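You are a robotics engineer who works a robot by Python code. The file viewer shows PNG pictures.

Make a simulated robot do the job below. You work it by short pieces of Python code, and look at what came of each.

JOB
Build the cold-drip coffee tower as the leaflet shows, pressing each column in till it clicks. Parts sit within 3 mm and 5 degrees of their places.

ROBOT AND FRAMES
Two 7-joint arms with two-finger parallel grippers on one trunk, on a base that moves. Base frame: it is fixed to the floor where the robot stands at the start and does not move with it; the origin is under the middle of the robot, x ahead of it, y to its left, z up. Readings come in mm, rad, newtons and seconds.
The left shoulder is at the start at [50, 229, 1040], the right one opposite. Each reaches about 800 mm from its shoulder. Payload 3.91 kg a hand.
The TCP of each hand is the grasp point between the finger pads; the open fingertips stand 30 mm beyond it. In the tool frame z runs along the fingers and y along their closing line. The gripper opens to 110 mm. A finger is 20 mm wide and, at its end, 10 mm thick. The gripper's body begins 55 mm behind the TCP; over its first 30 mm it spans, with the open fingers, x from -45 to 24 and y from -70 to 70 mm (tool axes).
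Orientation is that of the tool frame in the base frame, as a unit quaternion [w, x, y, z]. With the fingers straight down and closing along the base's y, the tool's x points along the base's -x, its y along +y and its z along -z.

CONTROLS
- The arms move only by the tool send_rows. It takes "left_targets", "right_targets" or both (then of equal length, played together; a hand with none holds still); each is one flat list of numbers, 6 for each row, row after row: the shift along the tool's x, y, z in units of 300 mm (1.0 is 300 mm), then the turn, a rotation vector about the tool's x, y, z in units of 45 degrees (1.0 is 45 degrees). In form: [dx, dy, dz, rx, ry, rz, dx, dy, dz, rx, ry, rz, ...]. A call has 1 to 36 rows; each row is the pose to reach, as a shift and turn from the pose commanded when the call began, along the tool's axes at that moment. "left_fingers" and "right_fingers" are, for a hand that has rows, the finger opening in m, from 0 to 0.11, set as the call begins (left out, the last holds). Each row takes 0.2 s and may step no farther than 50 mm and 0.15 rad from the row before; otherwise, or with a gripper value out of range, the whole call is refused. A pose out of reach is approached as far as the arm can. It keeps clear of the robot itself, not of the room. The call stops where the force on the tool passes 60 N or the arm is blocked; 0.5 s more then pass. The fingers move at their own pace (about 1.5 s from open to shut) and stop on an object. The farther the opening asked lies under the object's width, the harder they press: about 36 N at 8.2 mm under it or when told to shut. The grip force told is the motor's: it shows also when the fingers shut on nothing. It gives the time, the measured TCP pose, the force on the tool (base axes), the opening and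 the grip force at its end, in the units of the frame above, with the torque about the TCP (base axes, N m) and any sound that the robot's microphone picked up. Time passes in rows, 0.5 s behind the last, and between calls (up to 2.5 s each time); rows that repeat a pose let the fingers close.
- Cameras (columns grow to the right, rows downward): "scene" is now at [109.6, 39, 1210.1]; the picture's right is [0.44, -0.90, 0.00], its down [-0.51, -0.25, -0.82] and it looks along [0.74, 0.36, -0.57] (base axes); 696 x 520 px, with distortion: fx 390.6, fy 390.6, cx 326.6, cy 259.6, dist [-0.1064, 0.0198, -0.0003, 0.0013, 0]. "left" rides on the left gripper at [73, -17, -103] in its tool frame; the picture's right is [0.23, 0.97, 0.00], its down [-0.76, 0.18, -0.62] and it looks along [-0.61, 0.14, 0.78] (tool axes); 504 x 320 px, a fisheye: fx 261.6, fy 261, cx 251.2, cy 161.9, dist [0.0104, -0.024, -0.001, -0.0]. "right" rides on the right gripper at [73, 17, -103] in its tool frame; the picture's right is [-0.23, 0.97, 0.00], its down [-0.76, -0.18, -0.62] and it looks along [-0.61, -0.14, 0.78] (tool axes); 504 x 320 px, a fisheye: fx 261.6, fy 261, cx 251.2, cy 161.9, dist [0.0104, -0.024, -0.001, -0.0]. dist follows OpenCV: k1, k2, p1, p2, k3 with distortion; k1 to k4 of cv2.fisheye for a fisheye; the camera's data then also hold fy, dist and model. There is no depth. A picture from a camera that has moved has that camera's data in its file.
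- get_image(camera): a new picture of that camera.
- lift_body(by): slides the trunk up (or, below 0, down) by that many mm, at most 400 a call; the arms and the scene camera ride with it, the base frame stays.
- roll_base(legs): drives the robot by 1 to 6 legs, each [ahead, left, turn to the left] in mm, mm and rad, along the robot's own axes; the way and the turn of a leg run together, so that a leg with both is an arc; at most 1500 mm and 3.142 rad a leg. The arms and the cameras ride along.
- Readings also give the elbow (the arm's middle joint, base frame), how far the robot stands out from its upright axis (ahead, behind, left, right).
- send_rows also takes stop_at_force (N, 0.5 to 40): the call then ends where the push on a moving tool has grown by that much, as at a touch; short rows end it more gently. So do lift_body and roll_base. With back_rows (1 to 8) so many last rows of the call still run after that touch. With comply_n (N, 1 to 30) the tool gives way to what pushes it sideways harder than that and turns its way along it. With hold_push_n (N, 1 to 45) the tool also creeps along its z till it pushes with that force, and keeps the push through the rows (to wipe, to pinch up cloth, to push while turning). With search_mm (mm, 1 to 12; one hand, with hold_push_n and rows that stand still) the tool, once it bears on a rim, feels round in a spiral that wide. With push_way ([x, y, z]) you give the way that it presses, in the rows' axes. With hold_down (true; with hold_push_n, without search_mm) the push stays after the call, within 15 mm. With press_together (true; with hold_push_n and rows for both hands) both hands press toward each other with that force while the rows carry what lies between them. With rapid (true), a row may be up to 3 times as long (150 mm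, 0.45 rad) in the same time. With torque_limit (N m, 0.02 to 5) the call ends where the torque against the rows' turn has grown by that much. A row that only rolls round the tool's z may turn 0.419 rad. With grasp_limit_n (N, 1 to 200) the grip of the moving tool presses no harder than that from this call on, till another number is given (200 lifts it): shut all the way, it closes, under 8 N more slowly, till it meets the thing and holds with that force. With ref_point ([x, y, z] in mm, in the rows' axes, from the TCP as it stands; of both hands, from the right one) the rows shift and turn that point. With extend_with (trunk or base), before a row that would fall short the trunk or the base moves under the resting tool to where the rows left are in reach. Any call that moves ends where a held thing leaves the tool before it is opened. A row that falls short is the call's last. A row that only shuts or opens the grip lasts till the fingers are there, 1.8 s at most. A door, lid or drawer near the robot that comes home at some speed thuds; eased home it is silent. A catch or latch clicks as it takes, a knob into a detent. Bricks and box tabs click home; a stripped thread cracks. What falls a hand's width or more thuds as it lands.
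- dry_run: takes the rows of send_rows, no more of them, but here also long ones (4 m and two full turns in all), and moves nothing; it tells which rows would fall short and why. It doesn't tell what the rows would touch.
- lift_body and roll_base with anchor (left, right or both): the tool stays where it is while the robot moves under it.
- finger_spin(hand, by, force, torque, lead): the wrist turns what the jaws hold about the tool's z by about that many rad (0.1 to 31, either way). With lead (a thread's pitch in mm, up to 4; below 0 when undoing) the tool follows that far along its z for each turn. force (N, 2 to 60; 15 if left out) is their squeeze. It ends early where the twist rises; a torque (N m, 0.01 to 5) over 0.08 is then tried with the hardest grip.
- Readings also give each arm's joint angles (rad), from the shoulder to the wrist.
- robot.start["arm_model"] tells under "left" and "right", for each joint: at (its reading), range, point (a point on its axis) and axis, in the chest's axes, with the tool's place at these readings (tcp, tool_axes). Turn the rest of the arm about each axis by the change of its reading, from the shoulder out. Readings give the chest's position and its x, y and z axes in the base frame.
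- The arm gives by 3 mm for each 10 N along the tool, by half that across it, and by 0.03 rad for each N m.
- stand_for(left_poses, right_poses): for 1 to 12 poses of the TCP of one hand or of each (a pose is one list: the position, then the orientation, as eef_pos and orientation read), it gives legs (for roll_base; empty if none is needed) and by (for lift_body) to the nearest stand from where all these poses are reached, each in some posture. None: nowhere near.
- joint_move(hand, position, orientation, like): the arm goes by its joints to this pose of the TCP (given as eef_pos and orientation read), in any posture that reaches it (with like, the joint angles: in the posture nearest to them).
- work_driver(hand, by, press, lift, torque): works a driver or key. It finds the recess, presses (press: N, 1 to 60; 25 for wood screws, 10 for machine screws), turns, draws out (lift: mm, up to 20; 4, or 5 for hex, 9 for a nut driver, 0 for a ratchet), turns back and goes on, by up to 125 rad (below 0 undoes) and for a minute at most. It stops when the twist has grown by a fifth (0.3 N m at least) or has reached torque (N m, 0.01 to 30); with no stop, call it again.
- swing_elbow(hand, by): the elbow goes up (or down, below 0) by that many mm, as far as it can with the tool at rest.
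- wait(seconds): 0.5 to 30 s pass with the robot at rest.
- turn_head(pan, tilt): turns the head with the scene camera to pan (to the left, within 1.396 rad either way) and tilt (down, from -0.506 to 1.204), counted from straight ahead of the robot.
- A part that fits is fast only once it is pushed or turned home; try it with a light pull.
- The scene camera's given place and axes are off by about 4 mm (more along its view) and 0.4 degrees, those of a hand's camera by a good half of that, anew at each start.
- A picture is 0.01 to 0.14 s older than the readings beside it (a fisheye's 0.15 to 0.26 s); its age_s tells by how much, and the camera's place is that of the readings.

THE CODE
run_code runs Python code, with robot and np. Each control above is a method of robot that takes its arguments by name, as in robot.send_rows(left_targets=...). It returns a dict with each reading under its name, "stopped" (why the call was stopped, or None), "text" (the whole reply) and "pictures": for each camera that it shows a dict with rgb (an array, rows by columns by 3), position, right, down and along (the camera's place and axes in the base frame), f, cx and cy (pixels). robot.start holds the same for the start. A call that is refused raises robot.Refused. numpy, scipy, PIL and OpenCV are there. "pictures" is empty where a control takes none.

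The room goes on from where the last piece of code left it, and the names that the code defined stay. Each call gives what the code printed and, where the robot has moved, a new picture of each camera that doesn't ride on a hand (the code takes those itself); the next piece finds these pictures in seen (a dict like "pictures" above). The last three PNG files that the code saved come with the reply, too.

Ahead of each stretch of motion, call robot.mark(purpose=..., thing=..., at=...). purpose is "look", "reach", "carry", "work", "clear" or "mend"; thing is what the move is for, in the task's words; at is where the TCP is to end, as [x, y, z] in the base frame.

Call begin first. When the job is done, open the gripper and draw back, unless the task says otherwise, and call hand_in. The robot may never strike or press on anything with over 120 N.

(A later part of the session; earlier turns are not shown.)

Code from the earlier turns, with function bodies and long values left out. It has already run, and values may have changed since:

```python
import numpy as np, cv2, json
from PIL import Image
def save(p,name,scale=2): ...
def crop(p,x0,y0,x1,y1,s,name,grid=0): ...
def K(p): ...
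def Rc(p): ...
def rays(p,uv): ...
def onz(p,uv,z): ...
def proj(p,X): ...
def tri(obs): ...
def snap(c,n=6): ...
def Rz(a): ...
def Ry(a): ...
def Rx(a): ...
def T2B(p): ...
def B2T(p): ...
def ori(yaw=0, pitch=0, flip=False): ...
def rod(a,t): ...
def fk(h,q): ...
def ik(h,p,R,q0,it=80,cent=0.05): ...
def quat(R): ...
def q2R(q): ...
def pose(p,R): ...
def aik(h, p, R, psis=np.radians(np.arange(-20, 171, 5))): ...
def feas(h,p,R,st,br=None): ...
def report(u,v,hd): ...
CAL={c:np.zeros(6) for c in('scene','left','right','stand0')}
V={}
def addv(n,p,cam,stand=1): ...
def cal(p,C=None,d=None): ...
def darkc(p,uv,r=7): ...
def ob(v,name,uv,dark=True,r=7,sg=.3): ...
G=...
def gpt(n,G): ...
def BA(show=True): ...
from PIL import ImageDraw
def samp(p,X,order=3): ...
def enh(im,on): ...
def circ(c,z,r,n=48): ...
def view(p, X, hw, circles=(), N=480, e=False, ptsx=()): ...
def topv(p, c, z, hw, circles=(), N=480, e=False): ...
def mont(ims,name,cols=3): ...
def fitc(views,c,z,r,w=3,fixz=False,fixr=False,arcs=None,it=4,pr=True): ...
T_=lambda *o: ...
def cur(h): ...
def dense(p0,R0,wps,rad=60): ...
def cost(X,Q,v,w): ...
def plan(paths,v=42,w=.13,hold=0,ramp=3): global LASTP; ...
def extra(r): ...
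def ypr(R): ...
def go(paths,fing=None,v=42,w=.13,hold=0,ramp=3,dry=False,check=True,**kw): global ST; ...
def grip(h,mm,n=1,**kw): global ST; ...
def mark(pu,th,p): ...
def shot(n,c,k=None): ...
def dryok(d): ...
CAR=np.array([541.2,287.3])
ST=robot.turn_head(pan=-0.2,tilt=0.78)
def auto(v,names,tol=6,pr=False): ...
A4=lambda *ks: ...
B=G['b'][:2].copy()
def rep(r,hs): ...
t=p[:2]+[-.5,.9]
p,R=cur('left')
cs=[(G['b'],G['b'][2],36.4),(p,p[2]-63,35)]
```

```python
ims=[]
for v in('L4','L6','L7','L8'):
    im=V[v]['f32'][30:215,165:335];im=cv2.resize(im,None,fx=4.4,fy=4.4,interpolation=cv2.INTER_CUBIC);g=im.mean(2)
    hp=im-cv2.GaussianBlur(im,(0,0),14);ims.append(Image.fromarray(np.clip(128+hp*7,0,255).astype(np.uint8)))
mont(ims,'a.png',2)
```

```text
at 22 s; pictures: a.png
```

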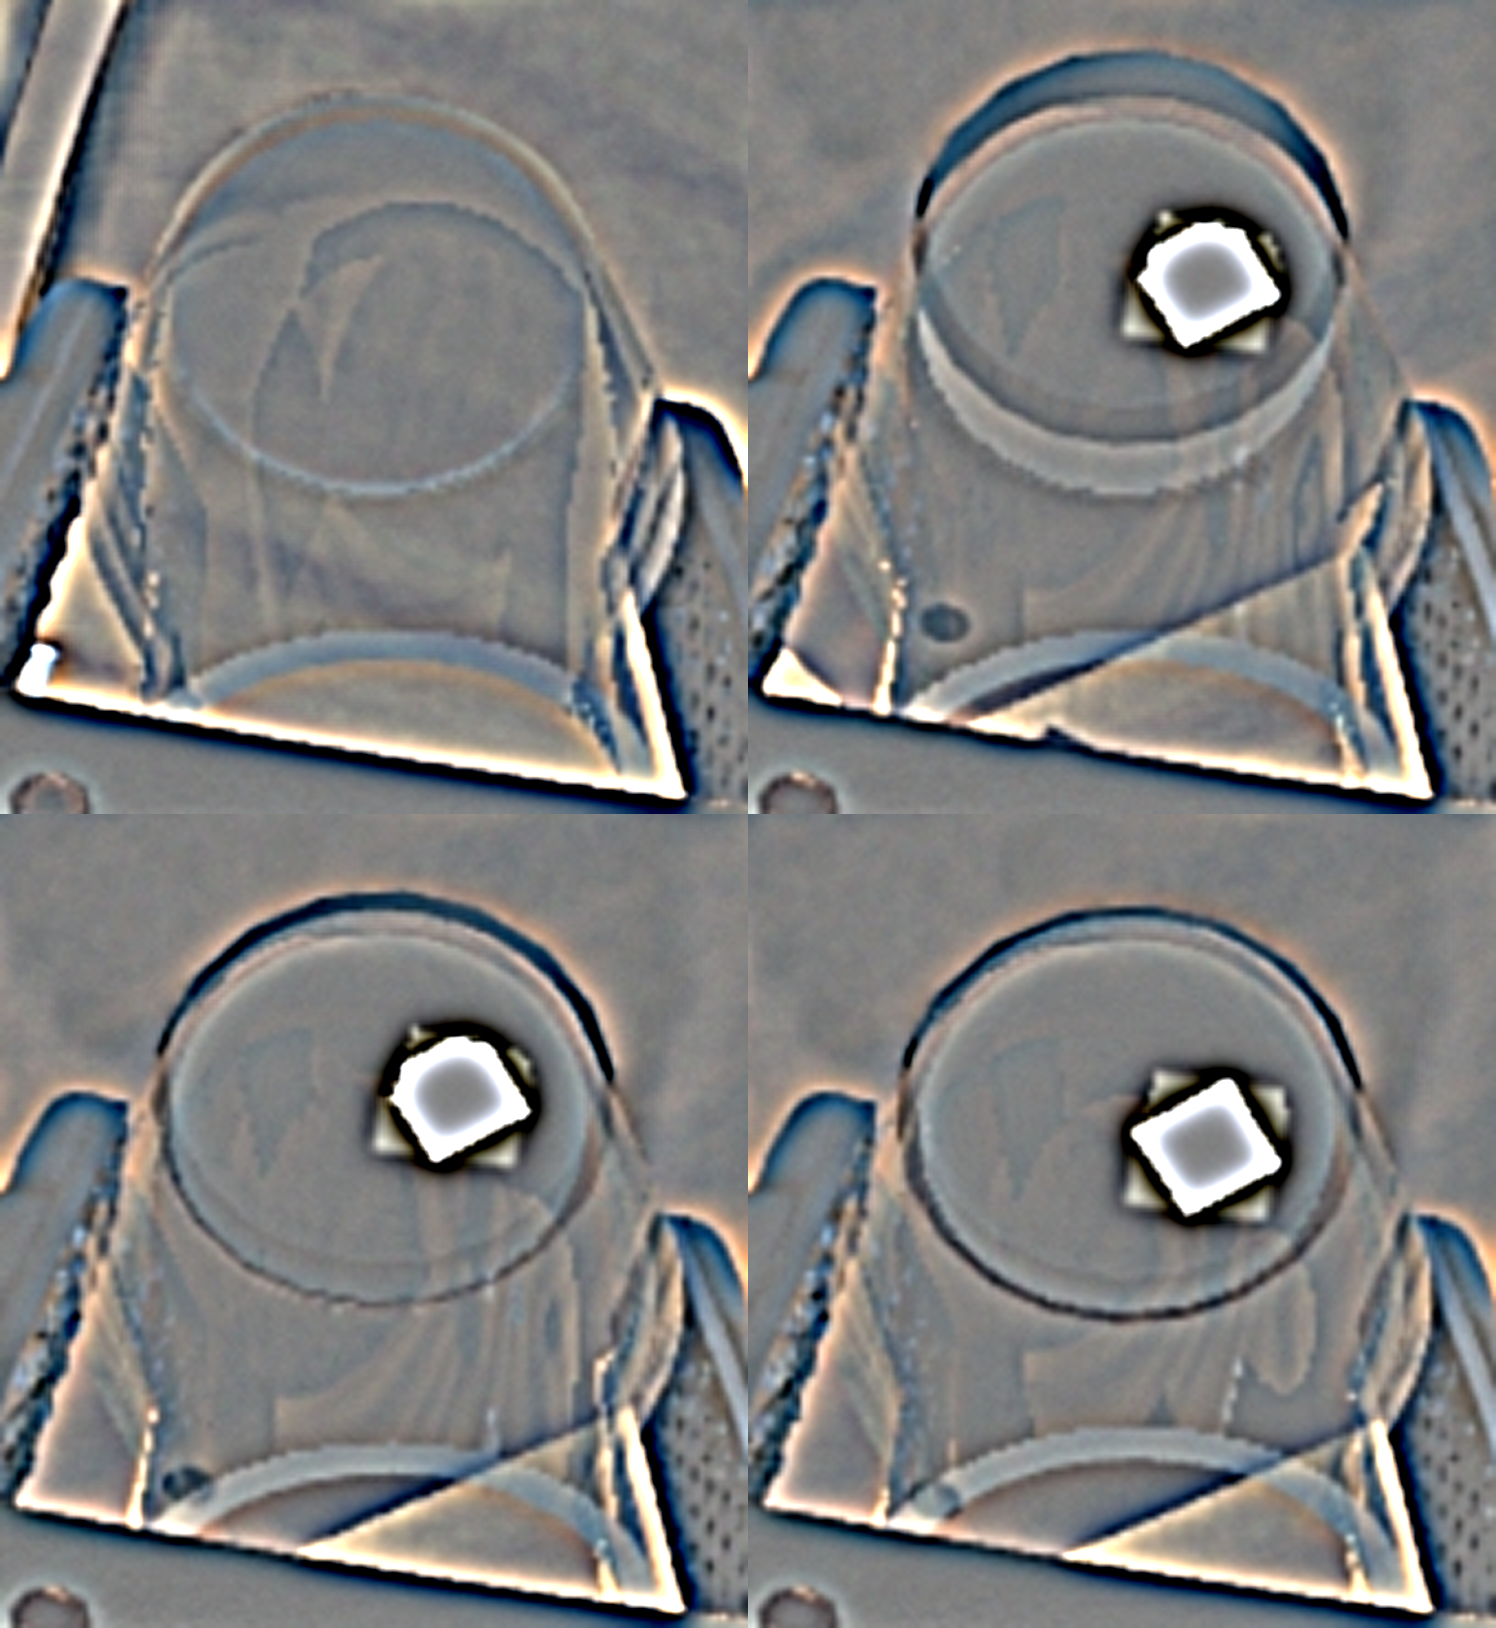

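```python
p,R=cur('left');R2_=R@Ry(np.radians(1.5));print(ypr(R2_))
go(dict(left=[(p+[0,0,3],R,1),(p+[0,0,3.2],R2_,.1),((*p[:2],786),)]),v=3,w=.012,ramp=1,stop_at_force=6)
shot('L9','left');shot('S9','scene')
def hpc(v,x0,y0,x1,y1,s=4,k=7):
    im=cv2.resize(V[v]['f32'][y0:y1,x0:x1],None,fx=s,fy=s,interpolation=cv2.INTER_CUBIC)
    return Image.fromarray(np.clip(128+(im-cv2.GaussianBlur(im,(0,0),3*s))*k,0,255).astype(np.uint8))
hpc('L9',165,30,335,215).save('a.png')
```

```text
[-44.75  -1.04  -0.09]
t24.2 left p [ 555.2  -424.19  803.6 ] ypr [-44.64  -1.39   0.26] F [-0.  -1.   0.8] T [0.04 0.02 0.01] open 70.3 grip 16.8 elbow [ 588. -128.  990.] q [ 1.41 -0.15 -1.58  1.6   1.43 -1.61  0.96] H 1041.3
   ! ["stopped in row 7 (left hand): the force on the tool changed by as much as was asked; the commanded pose now lies on the row's line, as far along as the tool got"]
at 24 s; pictures: scene, a.png
```

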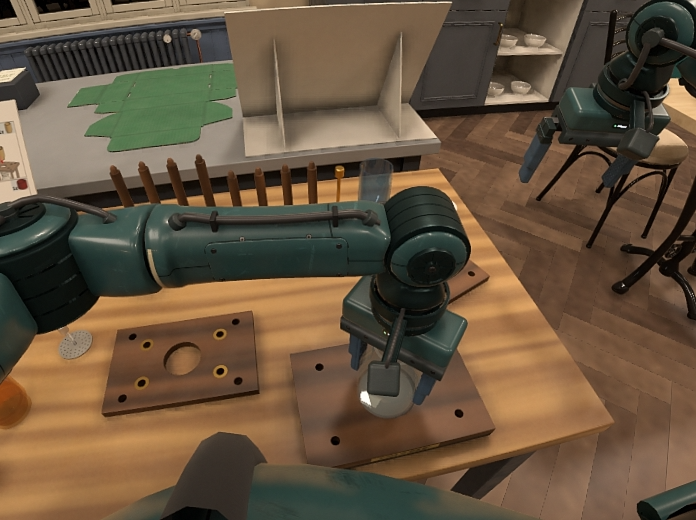

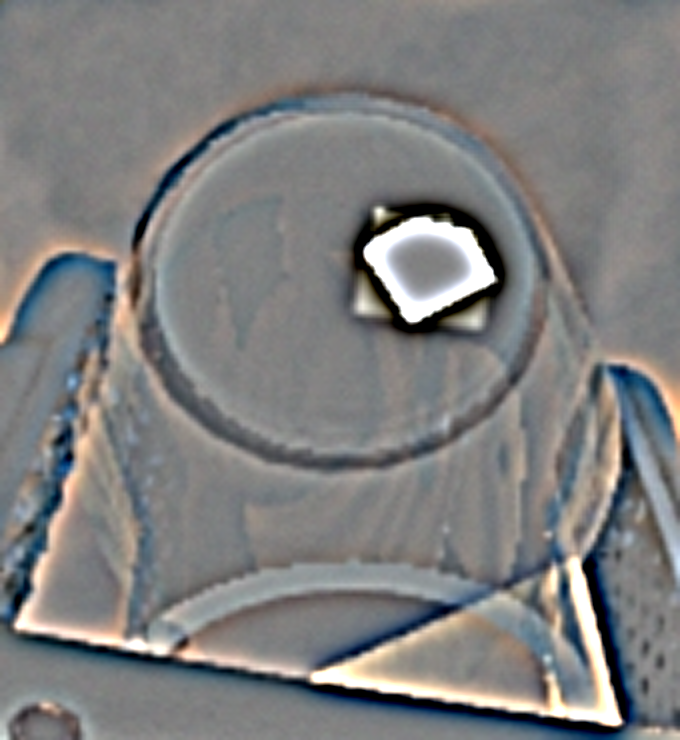

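```python
def hp(im,k=6,s=14):
    a=np.array(im).astype(np.float32);return Image.fromarray(np.clip(128+(a-cv2.GaussianBlur(a,(0,0),s))*k,0,255).astype(np.uint8))
for v in('L7','L8','L9'):auto(v,'bFR bBL mFR mBR nFR nBR')
BA(False);B=G['b'][:2].copy();print(G['b'],CAL['left'],[V[v]['d'] for v in('L6','L7','L8','L9')])
mont([hp(topv(v,B,G['b'][2],45,[(B,G['b'][2],36.4)],N=740),4) for v in('L6','L7','L8','L9')],'a.png',2)
```

```text
[ 556.61 -426.03  745.23    0.  ] [ 0.2   1.34 -2.63 -2.88 -0.4  -0.25] [array([ 0.46,  0.2 ,  1.32, -0.46,  0.2 ,  0.36]), array([-0.72, -0.01, -0.35,  0.09, -0.52, -0.33]), array([ 0.53, -0.4 , -0.34,  0.43,  0.85,  0.14]), array([-0.23,  0.25, -0.02, -0.35, -0.34, -0.08])]
at 24 s; pictures: a.png
```

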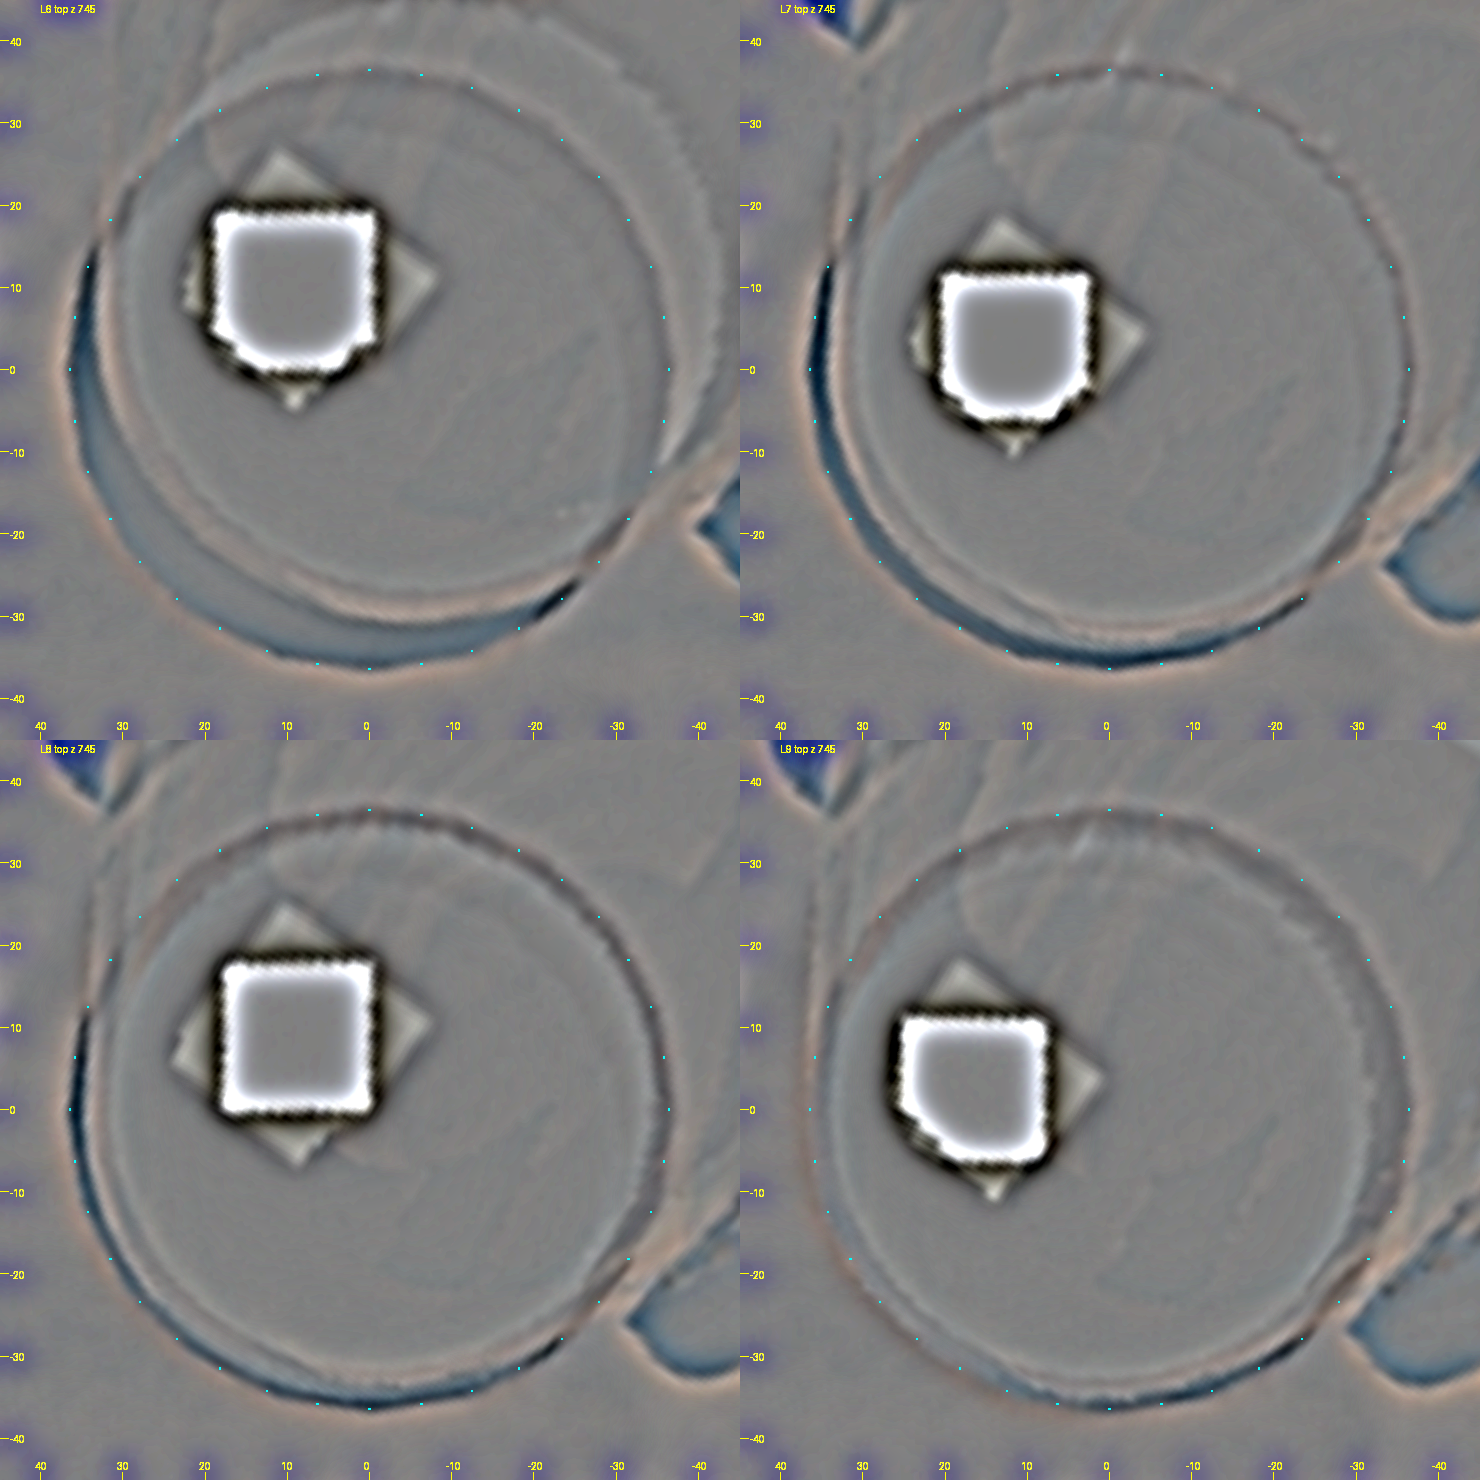

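```python
p,R=cur('left')
go(dict(left=[(p+[0,0,1.5],R,.5),(p+[1.0,-2.7,1.5],)]),v=3,ramp=1,hold=1)
shot('L10','left');auto('L10','bFR bBL mFR mBR nFR nBR');BA(False);print(V['L10']['d'])
mont([hp(topv('L10',B,G['b'][2],45,[(B,G['b'][2],36.4)],N=740),4)],'a.png',2)
```

```text
t25.2 left p [ 556.57 -424.87  804.  ] ypr [-44.75  -1.62   0.24] F [0.3 2.8 0.1] T [ 0.13  0.02 -0.04] open 70.3 grip 17.1 elbow [ 590. -133.  990.] q [ 1.41 -0.16 -1.58  1.58  1.43 -1.61  0.95] H 1041.3
[ 0.   -0.02  0.24 -0.09 -0.39 -0.22]
at 25 s; pictures: scene, a.png
```

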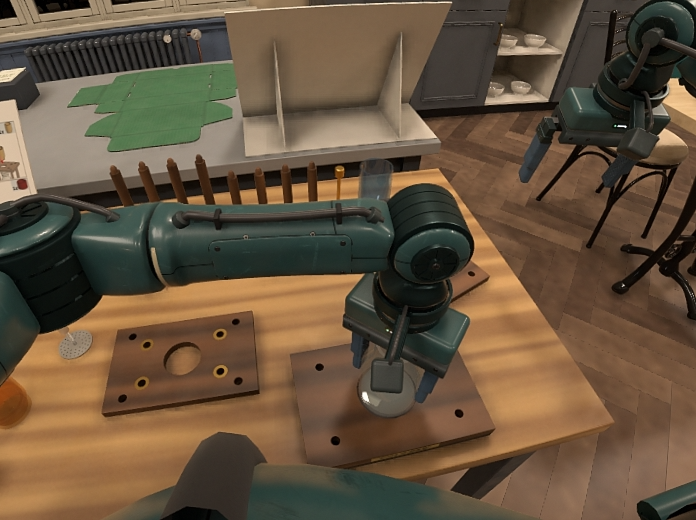

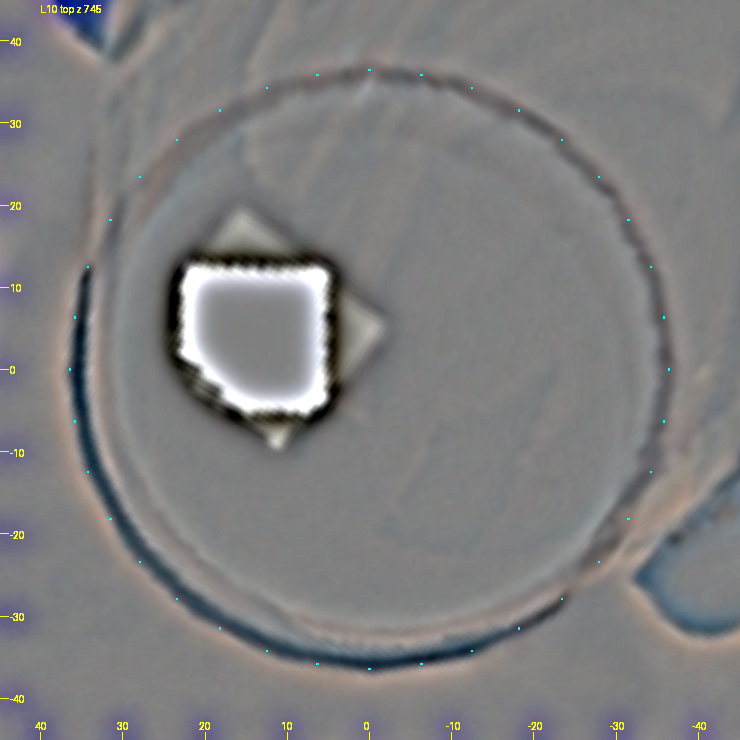

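```python
def rel(h,ds,fing=None,**kw):
    # rows given as table-frame shifts from the commanded pose
    global ST
    p,R=cur(h);a={h+'_targets':[float(x) for x in np.c_[np.array(ds,float)@R/300,np.zeros((len(ds),3))].ravel()]}
    if fing is not None:a[h+'_fingers']=fing/1000
    r=robot.send_rows(**a,**kw);ST=r;rep(r,[h]);return r
rel('left',[(-.7,1.9,0)]*2+[(-.7,1.9,-z) for z in np.arange(1.5,18,1.5)],stop_at_force=8)
shot('L11','left');auto('L11','bFR bBL mFR mBR nFR nBR');BA(False);print(V['L11']['d'])
mont([hp(topv('L11',B,G['b'][2],45,[(B,G['b'][2],36.4)],N=740),4),hpc('L11',165,30,350,215)],'a.png',2)
```

```text
t27.1 left p [ 554.18 -424.04  801.3 ] ypr [-45.09  -1.39   0.25] F [-2.4  0.5  1.7] T [ 0.04  0.09 -0.08] open 69.8 grip 21.0 elbow [ 591. -130.  992.] q [ 1.4  -0.15 -1.58  1.59  1.42 -1.61  0.95] H 1041.2
   ! ["stopped in row 7 (left hand): the force on the tool changed by as much as was asked; the commanded pose now lies on the row's line, as far along as the tool got"]
[ 0.2  -0.52 -0.3   0.47  0.54  0.11]
at 27 s; pictures: scene, a.png
```

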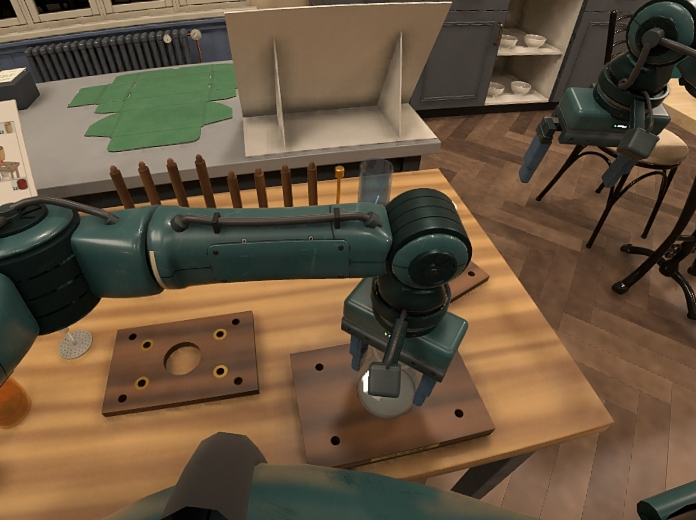

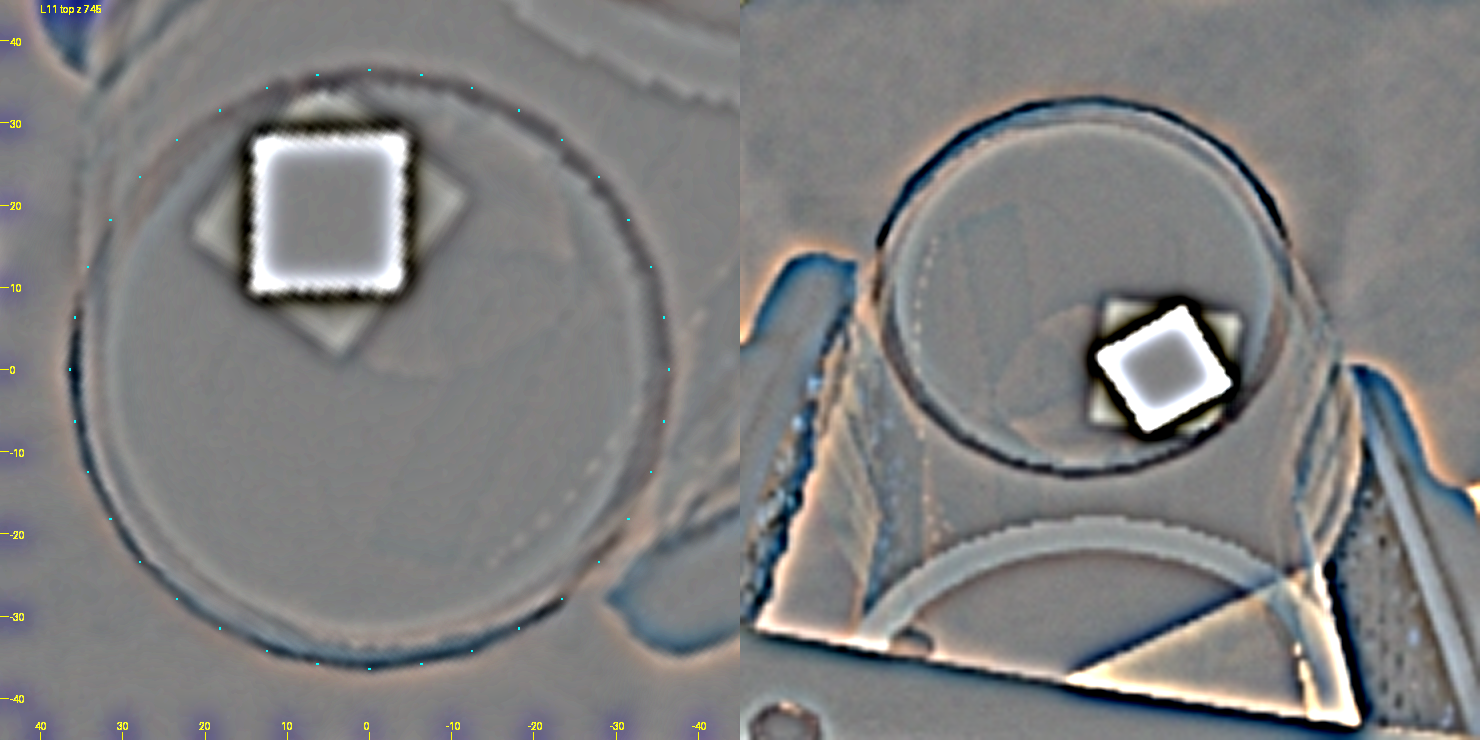

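```python
def polar(v,c,z,r0,r1,N=1400,H=230):
    a=np.radians(np.linspace(0,360,N));t=np.linspace(r1,r0,H);A,T=np.meshgrid(a,t)
    im=enh(samp(V[v],np.stack([c[0]+T*np.cos(A),c[1]+T*np.sin(A),np.full_like(A,z)],-1)).clip(0,150),True);d=ImageDraw.Draw(im)
    for r in range(int(r0)+1,int(r1)+1):
        y=(r1-r)/(r1-r0)*(H-1)
        for x in np.arange(0,360,45):
            X=x/360*(N-1);d.line([(X,y),(X+4,y)],fill=(0,255,255))
        if r%2==0:d.text((8,y-5),str(r),fill=(0,255,255))
    for x in np.arange(0,360,45):d.text((x/360*N+22,2),f"{v} {x}",fill=(255,255,0))
    return im
B=G['b'][:2].copy();print(G['b'])
mont([polar(v,B,G['b'][2],28,41) for v in('R2','L7','L8','L9','L10','L11')],'a.png',1)
mont([hp(view(v,(*CAR,770),70,N=700),4) for v in('S0','S2')],'b.png')
```

```text
[ 556.66 -426.12  745.15    0.  ]
at 27 s; pictures: a.png, b.png
```

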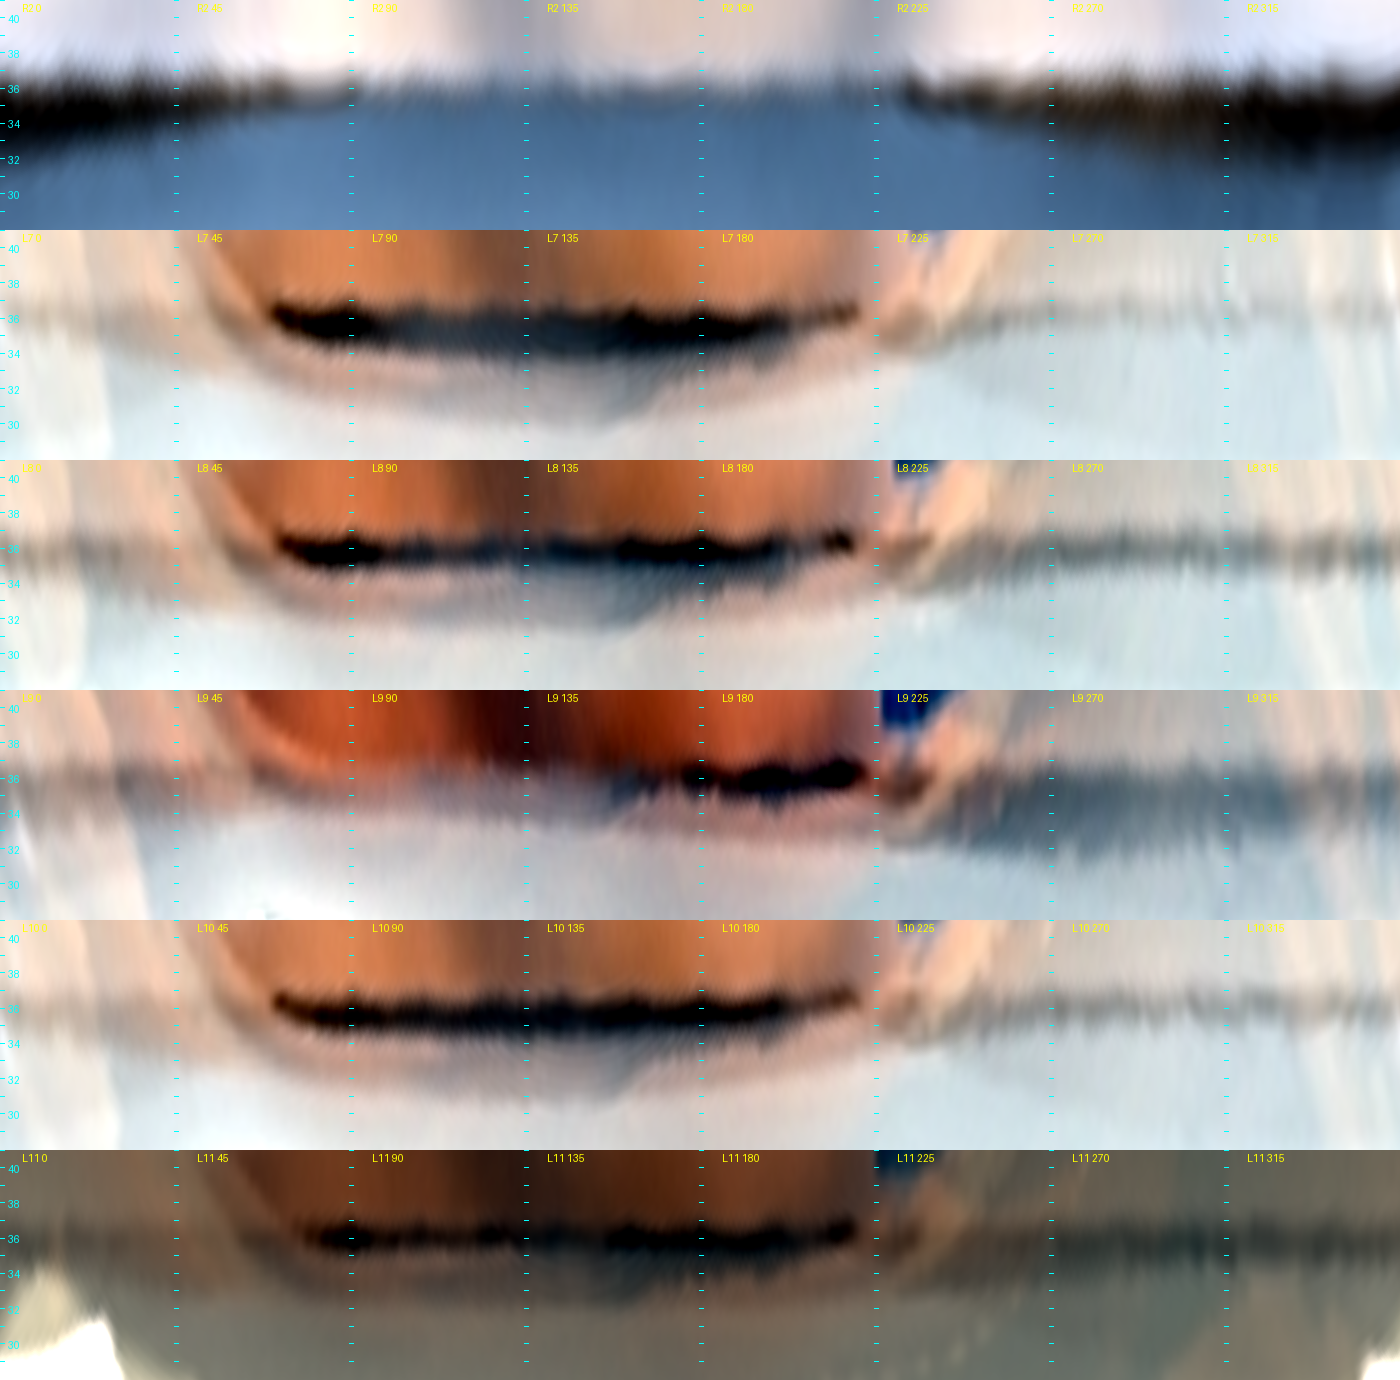

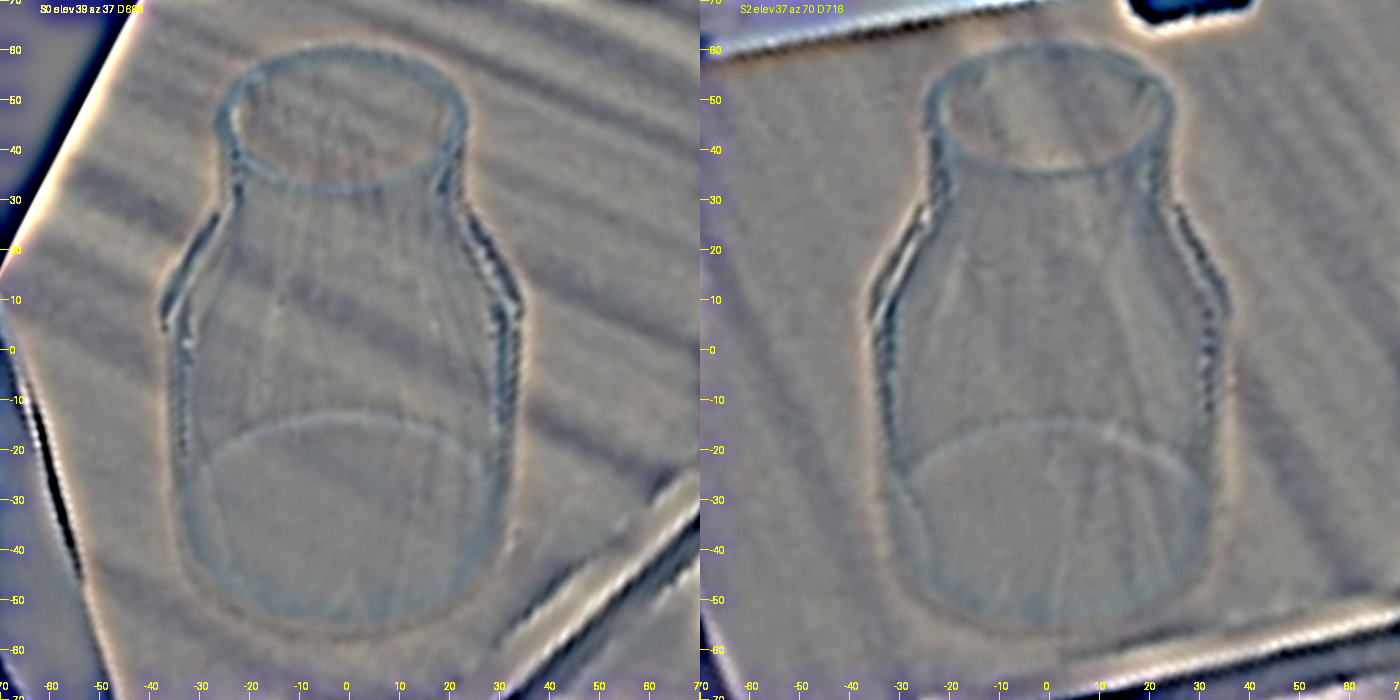

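```python
def relR(h,rows,fing=None,**kw):
    # rows: (table-frame shift, tool-frame rotvec in deg)
    global ST
    p,R=cur(h);a={h+'_targets':[float(x) for d,w in rows for x in np.r_[np.array(d,float)@R/300,np.array(w,float)/45]]}
    if fing is not None:a[h+'_fingers']=fing/1000
    r=robot.send_rows(**a,**kw);ST=r;rep(r,[h]);return r
s=np.array([-1.5,.6,0])
rows=[(s+[0,0,.7],(0,0,0))]*2+[(s+[0,0,.7],(0,a,0)) for a in(.6,1.2,1.8,2.3)]+[(s+[0,0,-z],(0,2.3,0)) for z in np.arange(1,14,1.5)]
relR('left',rows,stop_at_force=7,ref_point=[35,0,60],grasp_limit_n=30)
shot('L12','left');auto('L12','bFR bBL mFR mBR nFR nBR');BA(False);print(V['L12']['d'])
mont([hp(topv('L12',B,G['b'][2],45,[(B,G['b'][2],36.4)],N=740),4),hpc('L12',165,30,350,215)],'a.png',2)
```

```text
t29.4 left p [ 556.1  -425.64  802.7 ] ypr [-44.87  -3.57   0.11] F [-0.9  0.5  0.7] T [ 0.02 -0.   -0.03] open 69.9 grip 28.4 elbow [ 589. -135.  991.] q [ 1.4  -0.17 -1.58  1.55  1.45 -1.63  0.93] H 1041.3
   ! ["stopped in row 9 (left hand): the force on the tool changed by as much as was asked; the commanded pose now lies on the row's line, as far along as the tool got"]
[ 0.62 -0.01 -0.74  0.17  0.93  0.95]
at 29 s; pictures: scene, a.png
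```

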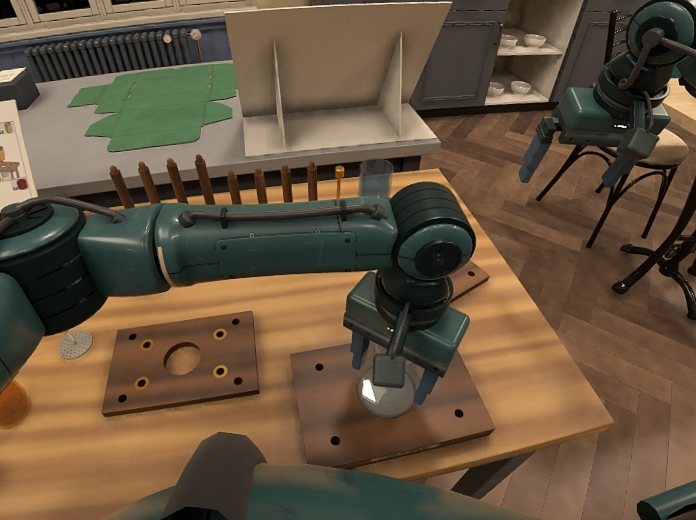

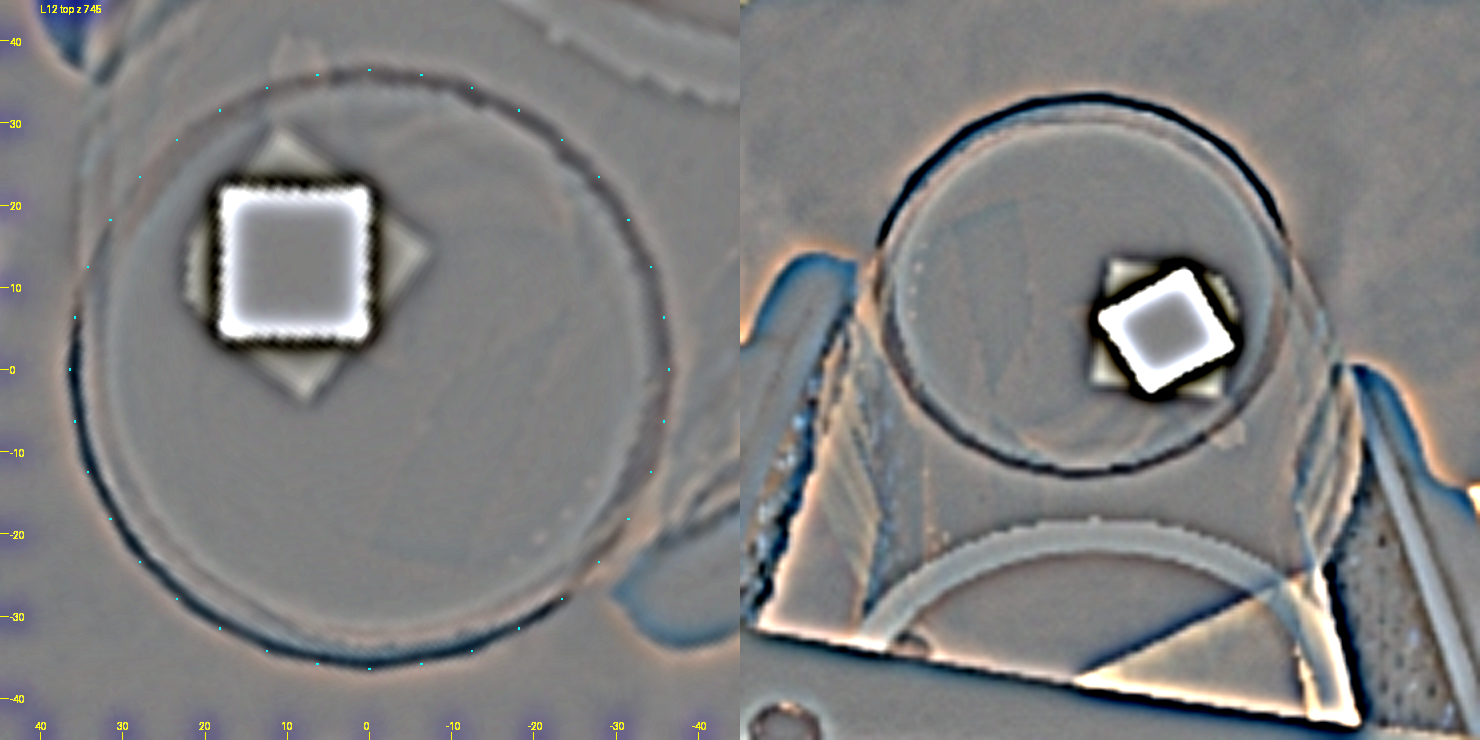

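```python
def push(h,N,search=None,n=3,**kw):
    global ST
    p,R=cur(h);a={h+'_targets':[0.]*6*n,'hold_push_n':N,'push_way':[float(x) for x in np.array([0,0,-1.])@R]}
    if search:a['search_mm']=search
    r=robot.send_rows(**a,**kw);ST=r;rep(r,[h]);return r
push('left',8,3)
shot('L13','left');auto('L13','bFR bBL mFR mBR nFR nBR');BA(False);print(V['L13']['d'])
mont([hp(topv('L13',B,G['b'][2],45,[(B,G['b'][2],36.4)],N=600),4),hpc('L13',165,30,350,215).resize((600,600))],'a.png',2)
```

```text
t36.4 left p [ 554.93 -424.37  795.4 ] ypr [-46.59  -4.04   0.14] F [ 0.9 -0.6 -0.3] T [0.03 0.   0.01] open 69.2 grip 26.8 elbow [ 586. -134.  983.] q [ 1.38 -0.17 -1.59  1.55  1.44 -1.63  0.9 ] H 1041.2
   ! ['the left tool went since the first touch: [-2.0, -0.4, -8.3]', 'stopped in row 3 (left hand): it sank and bears again, or is held from two sides; the commanded pose is now the measured one']
[-0.9   0.59 -0.41 -0.45 -0.48 -0.17]
at 36 s; pictures: scene, a.png
```

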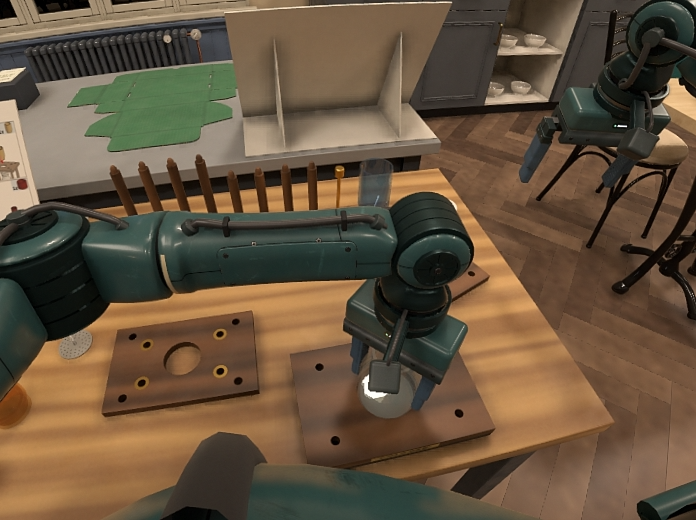

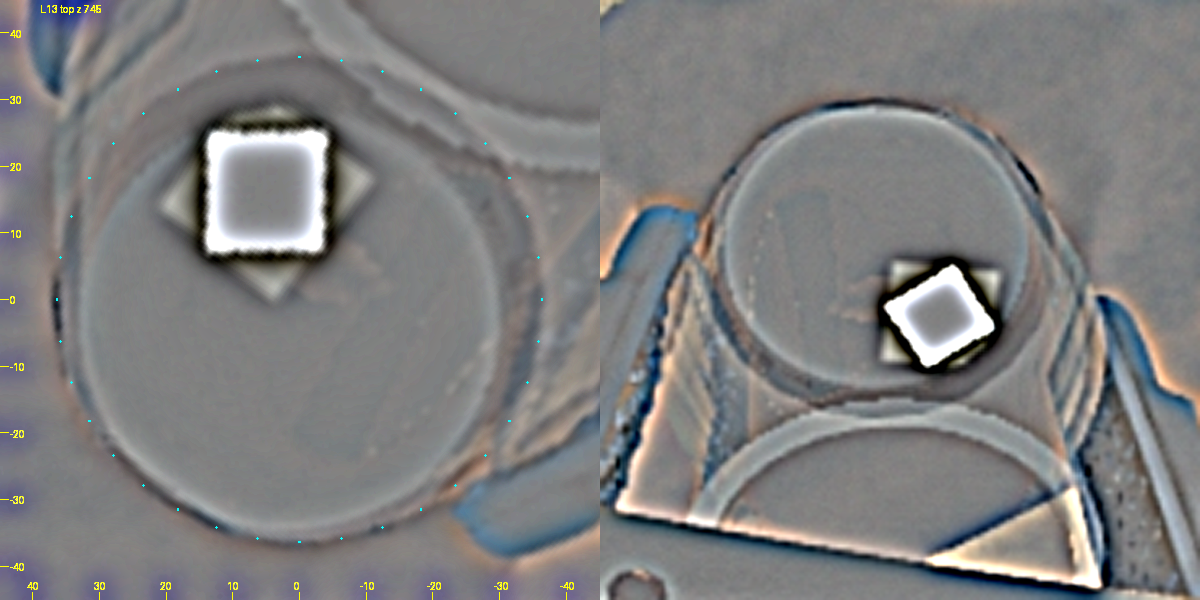

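```python
p,R=cur('left')
mark('clear','carafe',(*p[:2],890))
grip('left',88)
shot('L14','left');auto('L14','bFR bBL mFR mBR nFR nBR');BA(False)
FU=fitc(['S0','S2'],(758,112),748.5,28,w=2)
cs=[(B,G['b'][2],36.4),(B,736,33),(B,838,23.5)]
mont([hp(topv('L14',B,G['b'][2],55,cs,N=600),4)],'a.png',2)
```

```text
t36.9 left p [ 554.71 -424.33  795.6 ] ypr [-46.47  -3.83   0.39] F [0.7 0.8 0.4] T [-0.02  0.01  0.01] open 88.5 grip 0.1 elbow [ 586. -136.  985.] q [ 1.38 -0.17 -1.59  1.55  1.44 -1.63  0.91] H 1041.3
circle ['S0', 'S2'] [757.91 112.61 747.53  28.1 ] n 137 med 0.44
at 37 s; pictures: scene, a.png
```

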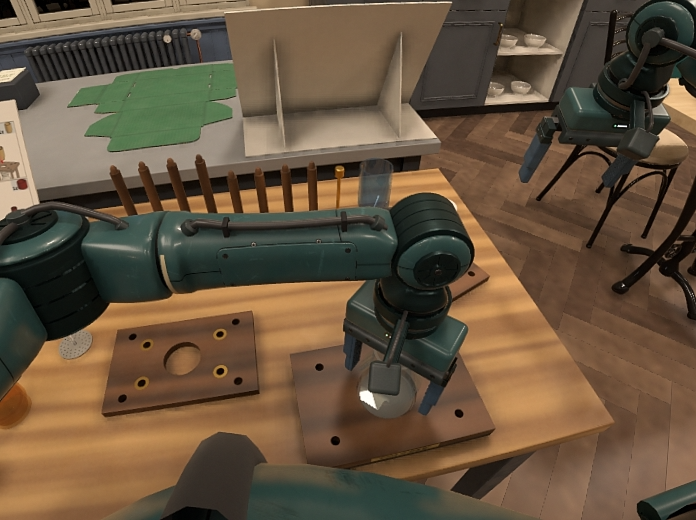

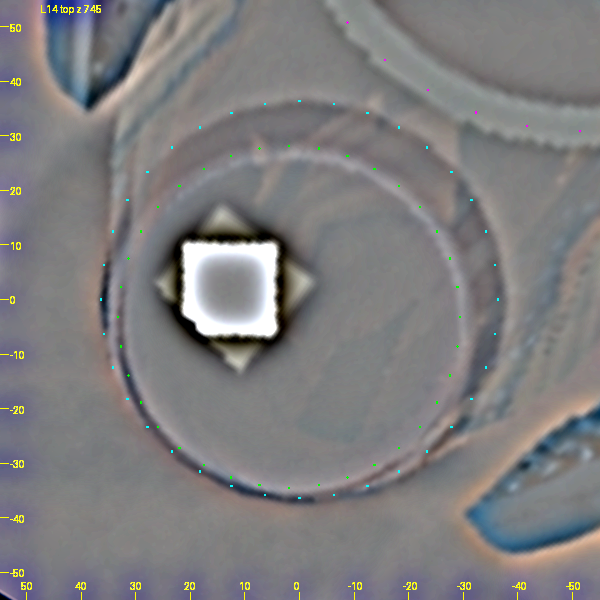

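```python
mark('reach','funnel',(*FU[:2],763))
go(dict(left=[((555,-425,905),ori(-45),35),((*FU[:2],880),ori(-45),70),((*FU[:2],795),)]))
shot('L15','left');shot('S15','scene')
FU=fitc(['S0','S2','L15'],FU,747.5,28.1,w=2)
cs=[(FU,FU[2],FU[3]),(FU,FU[2]-10,FU[3]),(FU,722,18)]
mont([view('L15',(*FU[:2],740),45,cs,N=600),view('S15',(*B,790),70,[(B,745,36.4),(B,838,23.5)],N=600)],'a.png');save(V['L15'],'b.png',2)
```

```text
t41.4 left p [757.61 111.17 791.9 ] ypr [-44.98  -0.11  -0.12] F [-0.9  0.5  1. ] T [-0.    0.01 -0.05] open 88.5 grip 0.1 elbow [ 468.  186. 1002.] q [ 1.35  1.   -1.43  1.33  1.47 -1.51 -0.47] H 1040.9
circle ['S0', 'S2', 'L15'] [757.47 112.26 747.8   27.86] n 187 med 0.53
at 41 s; pictures: scene, a.png, b.png
```

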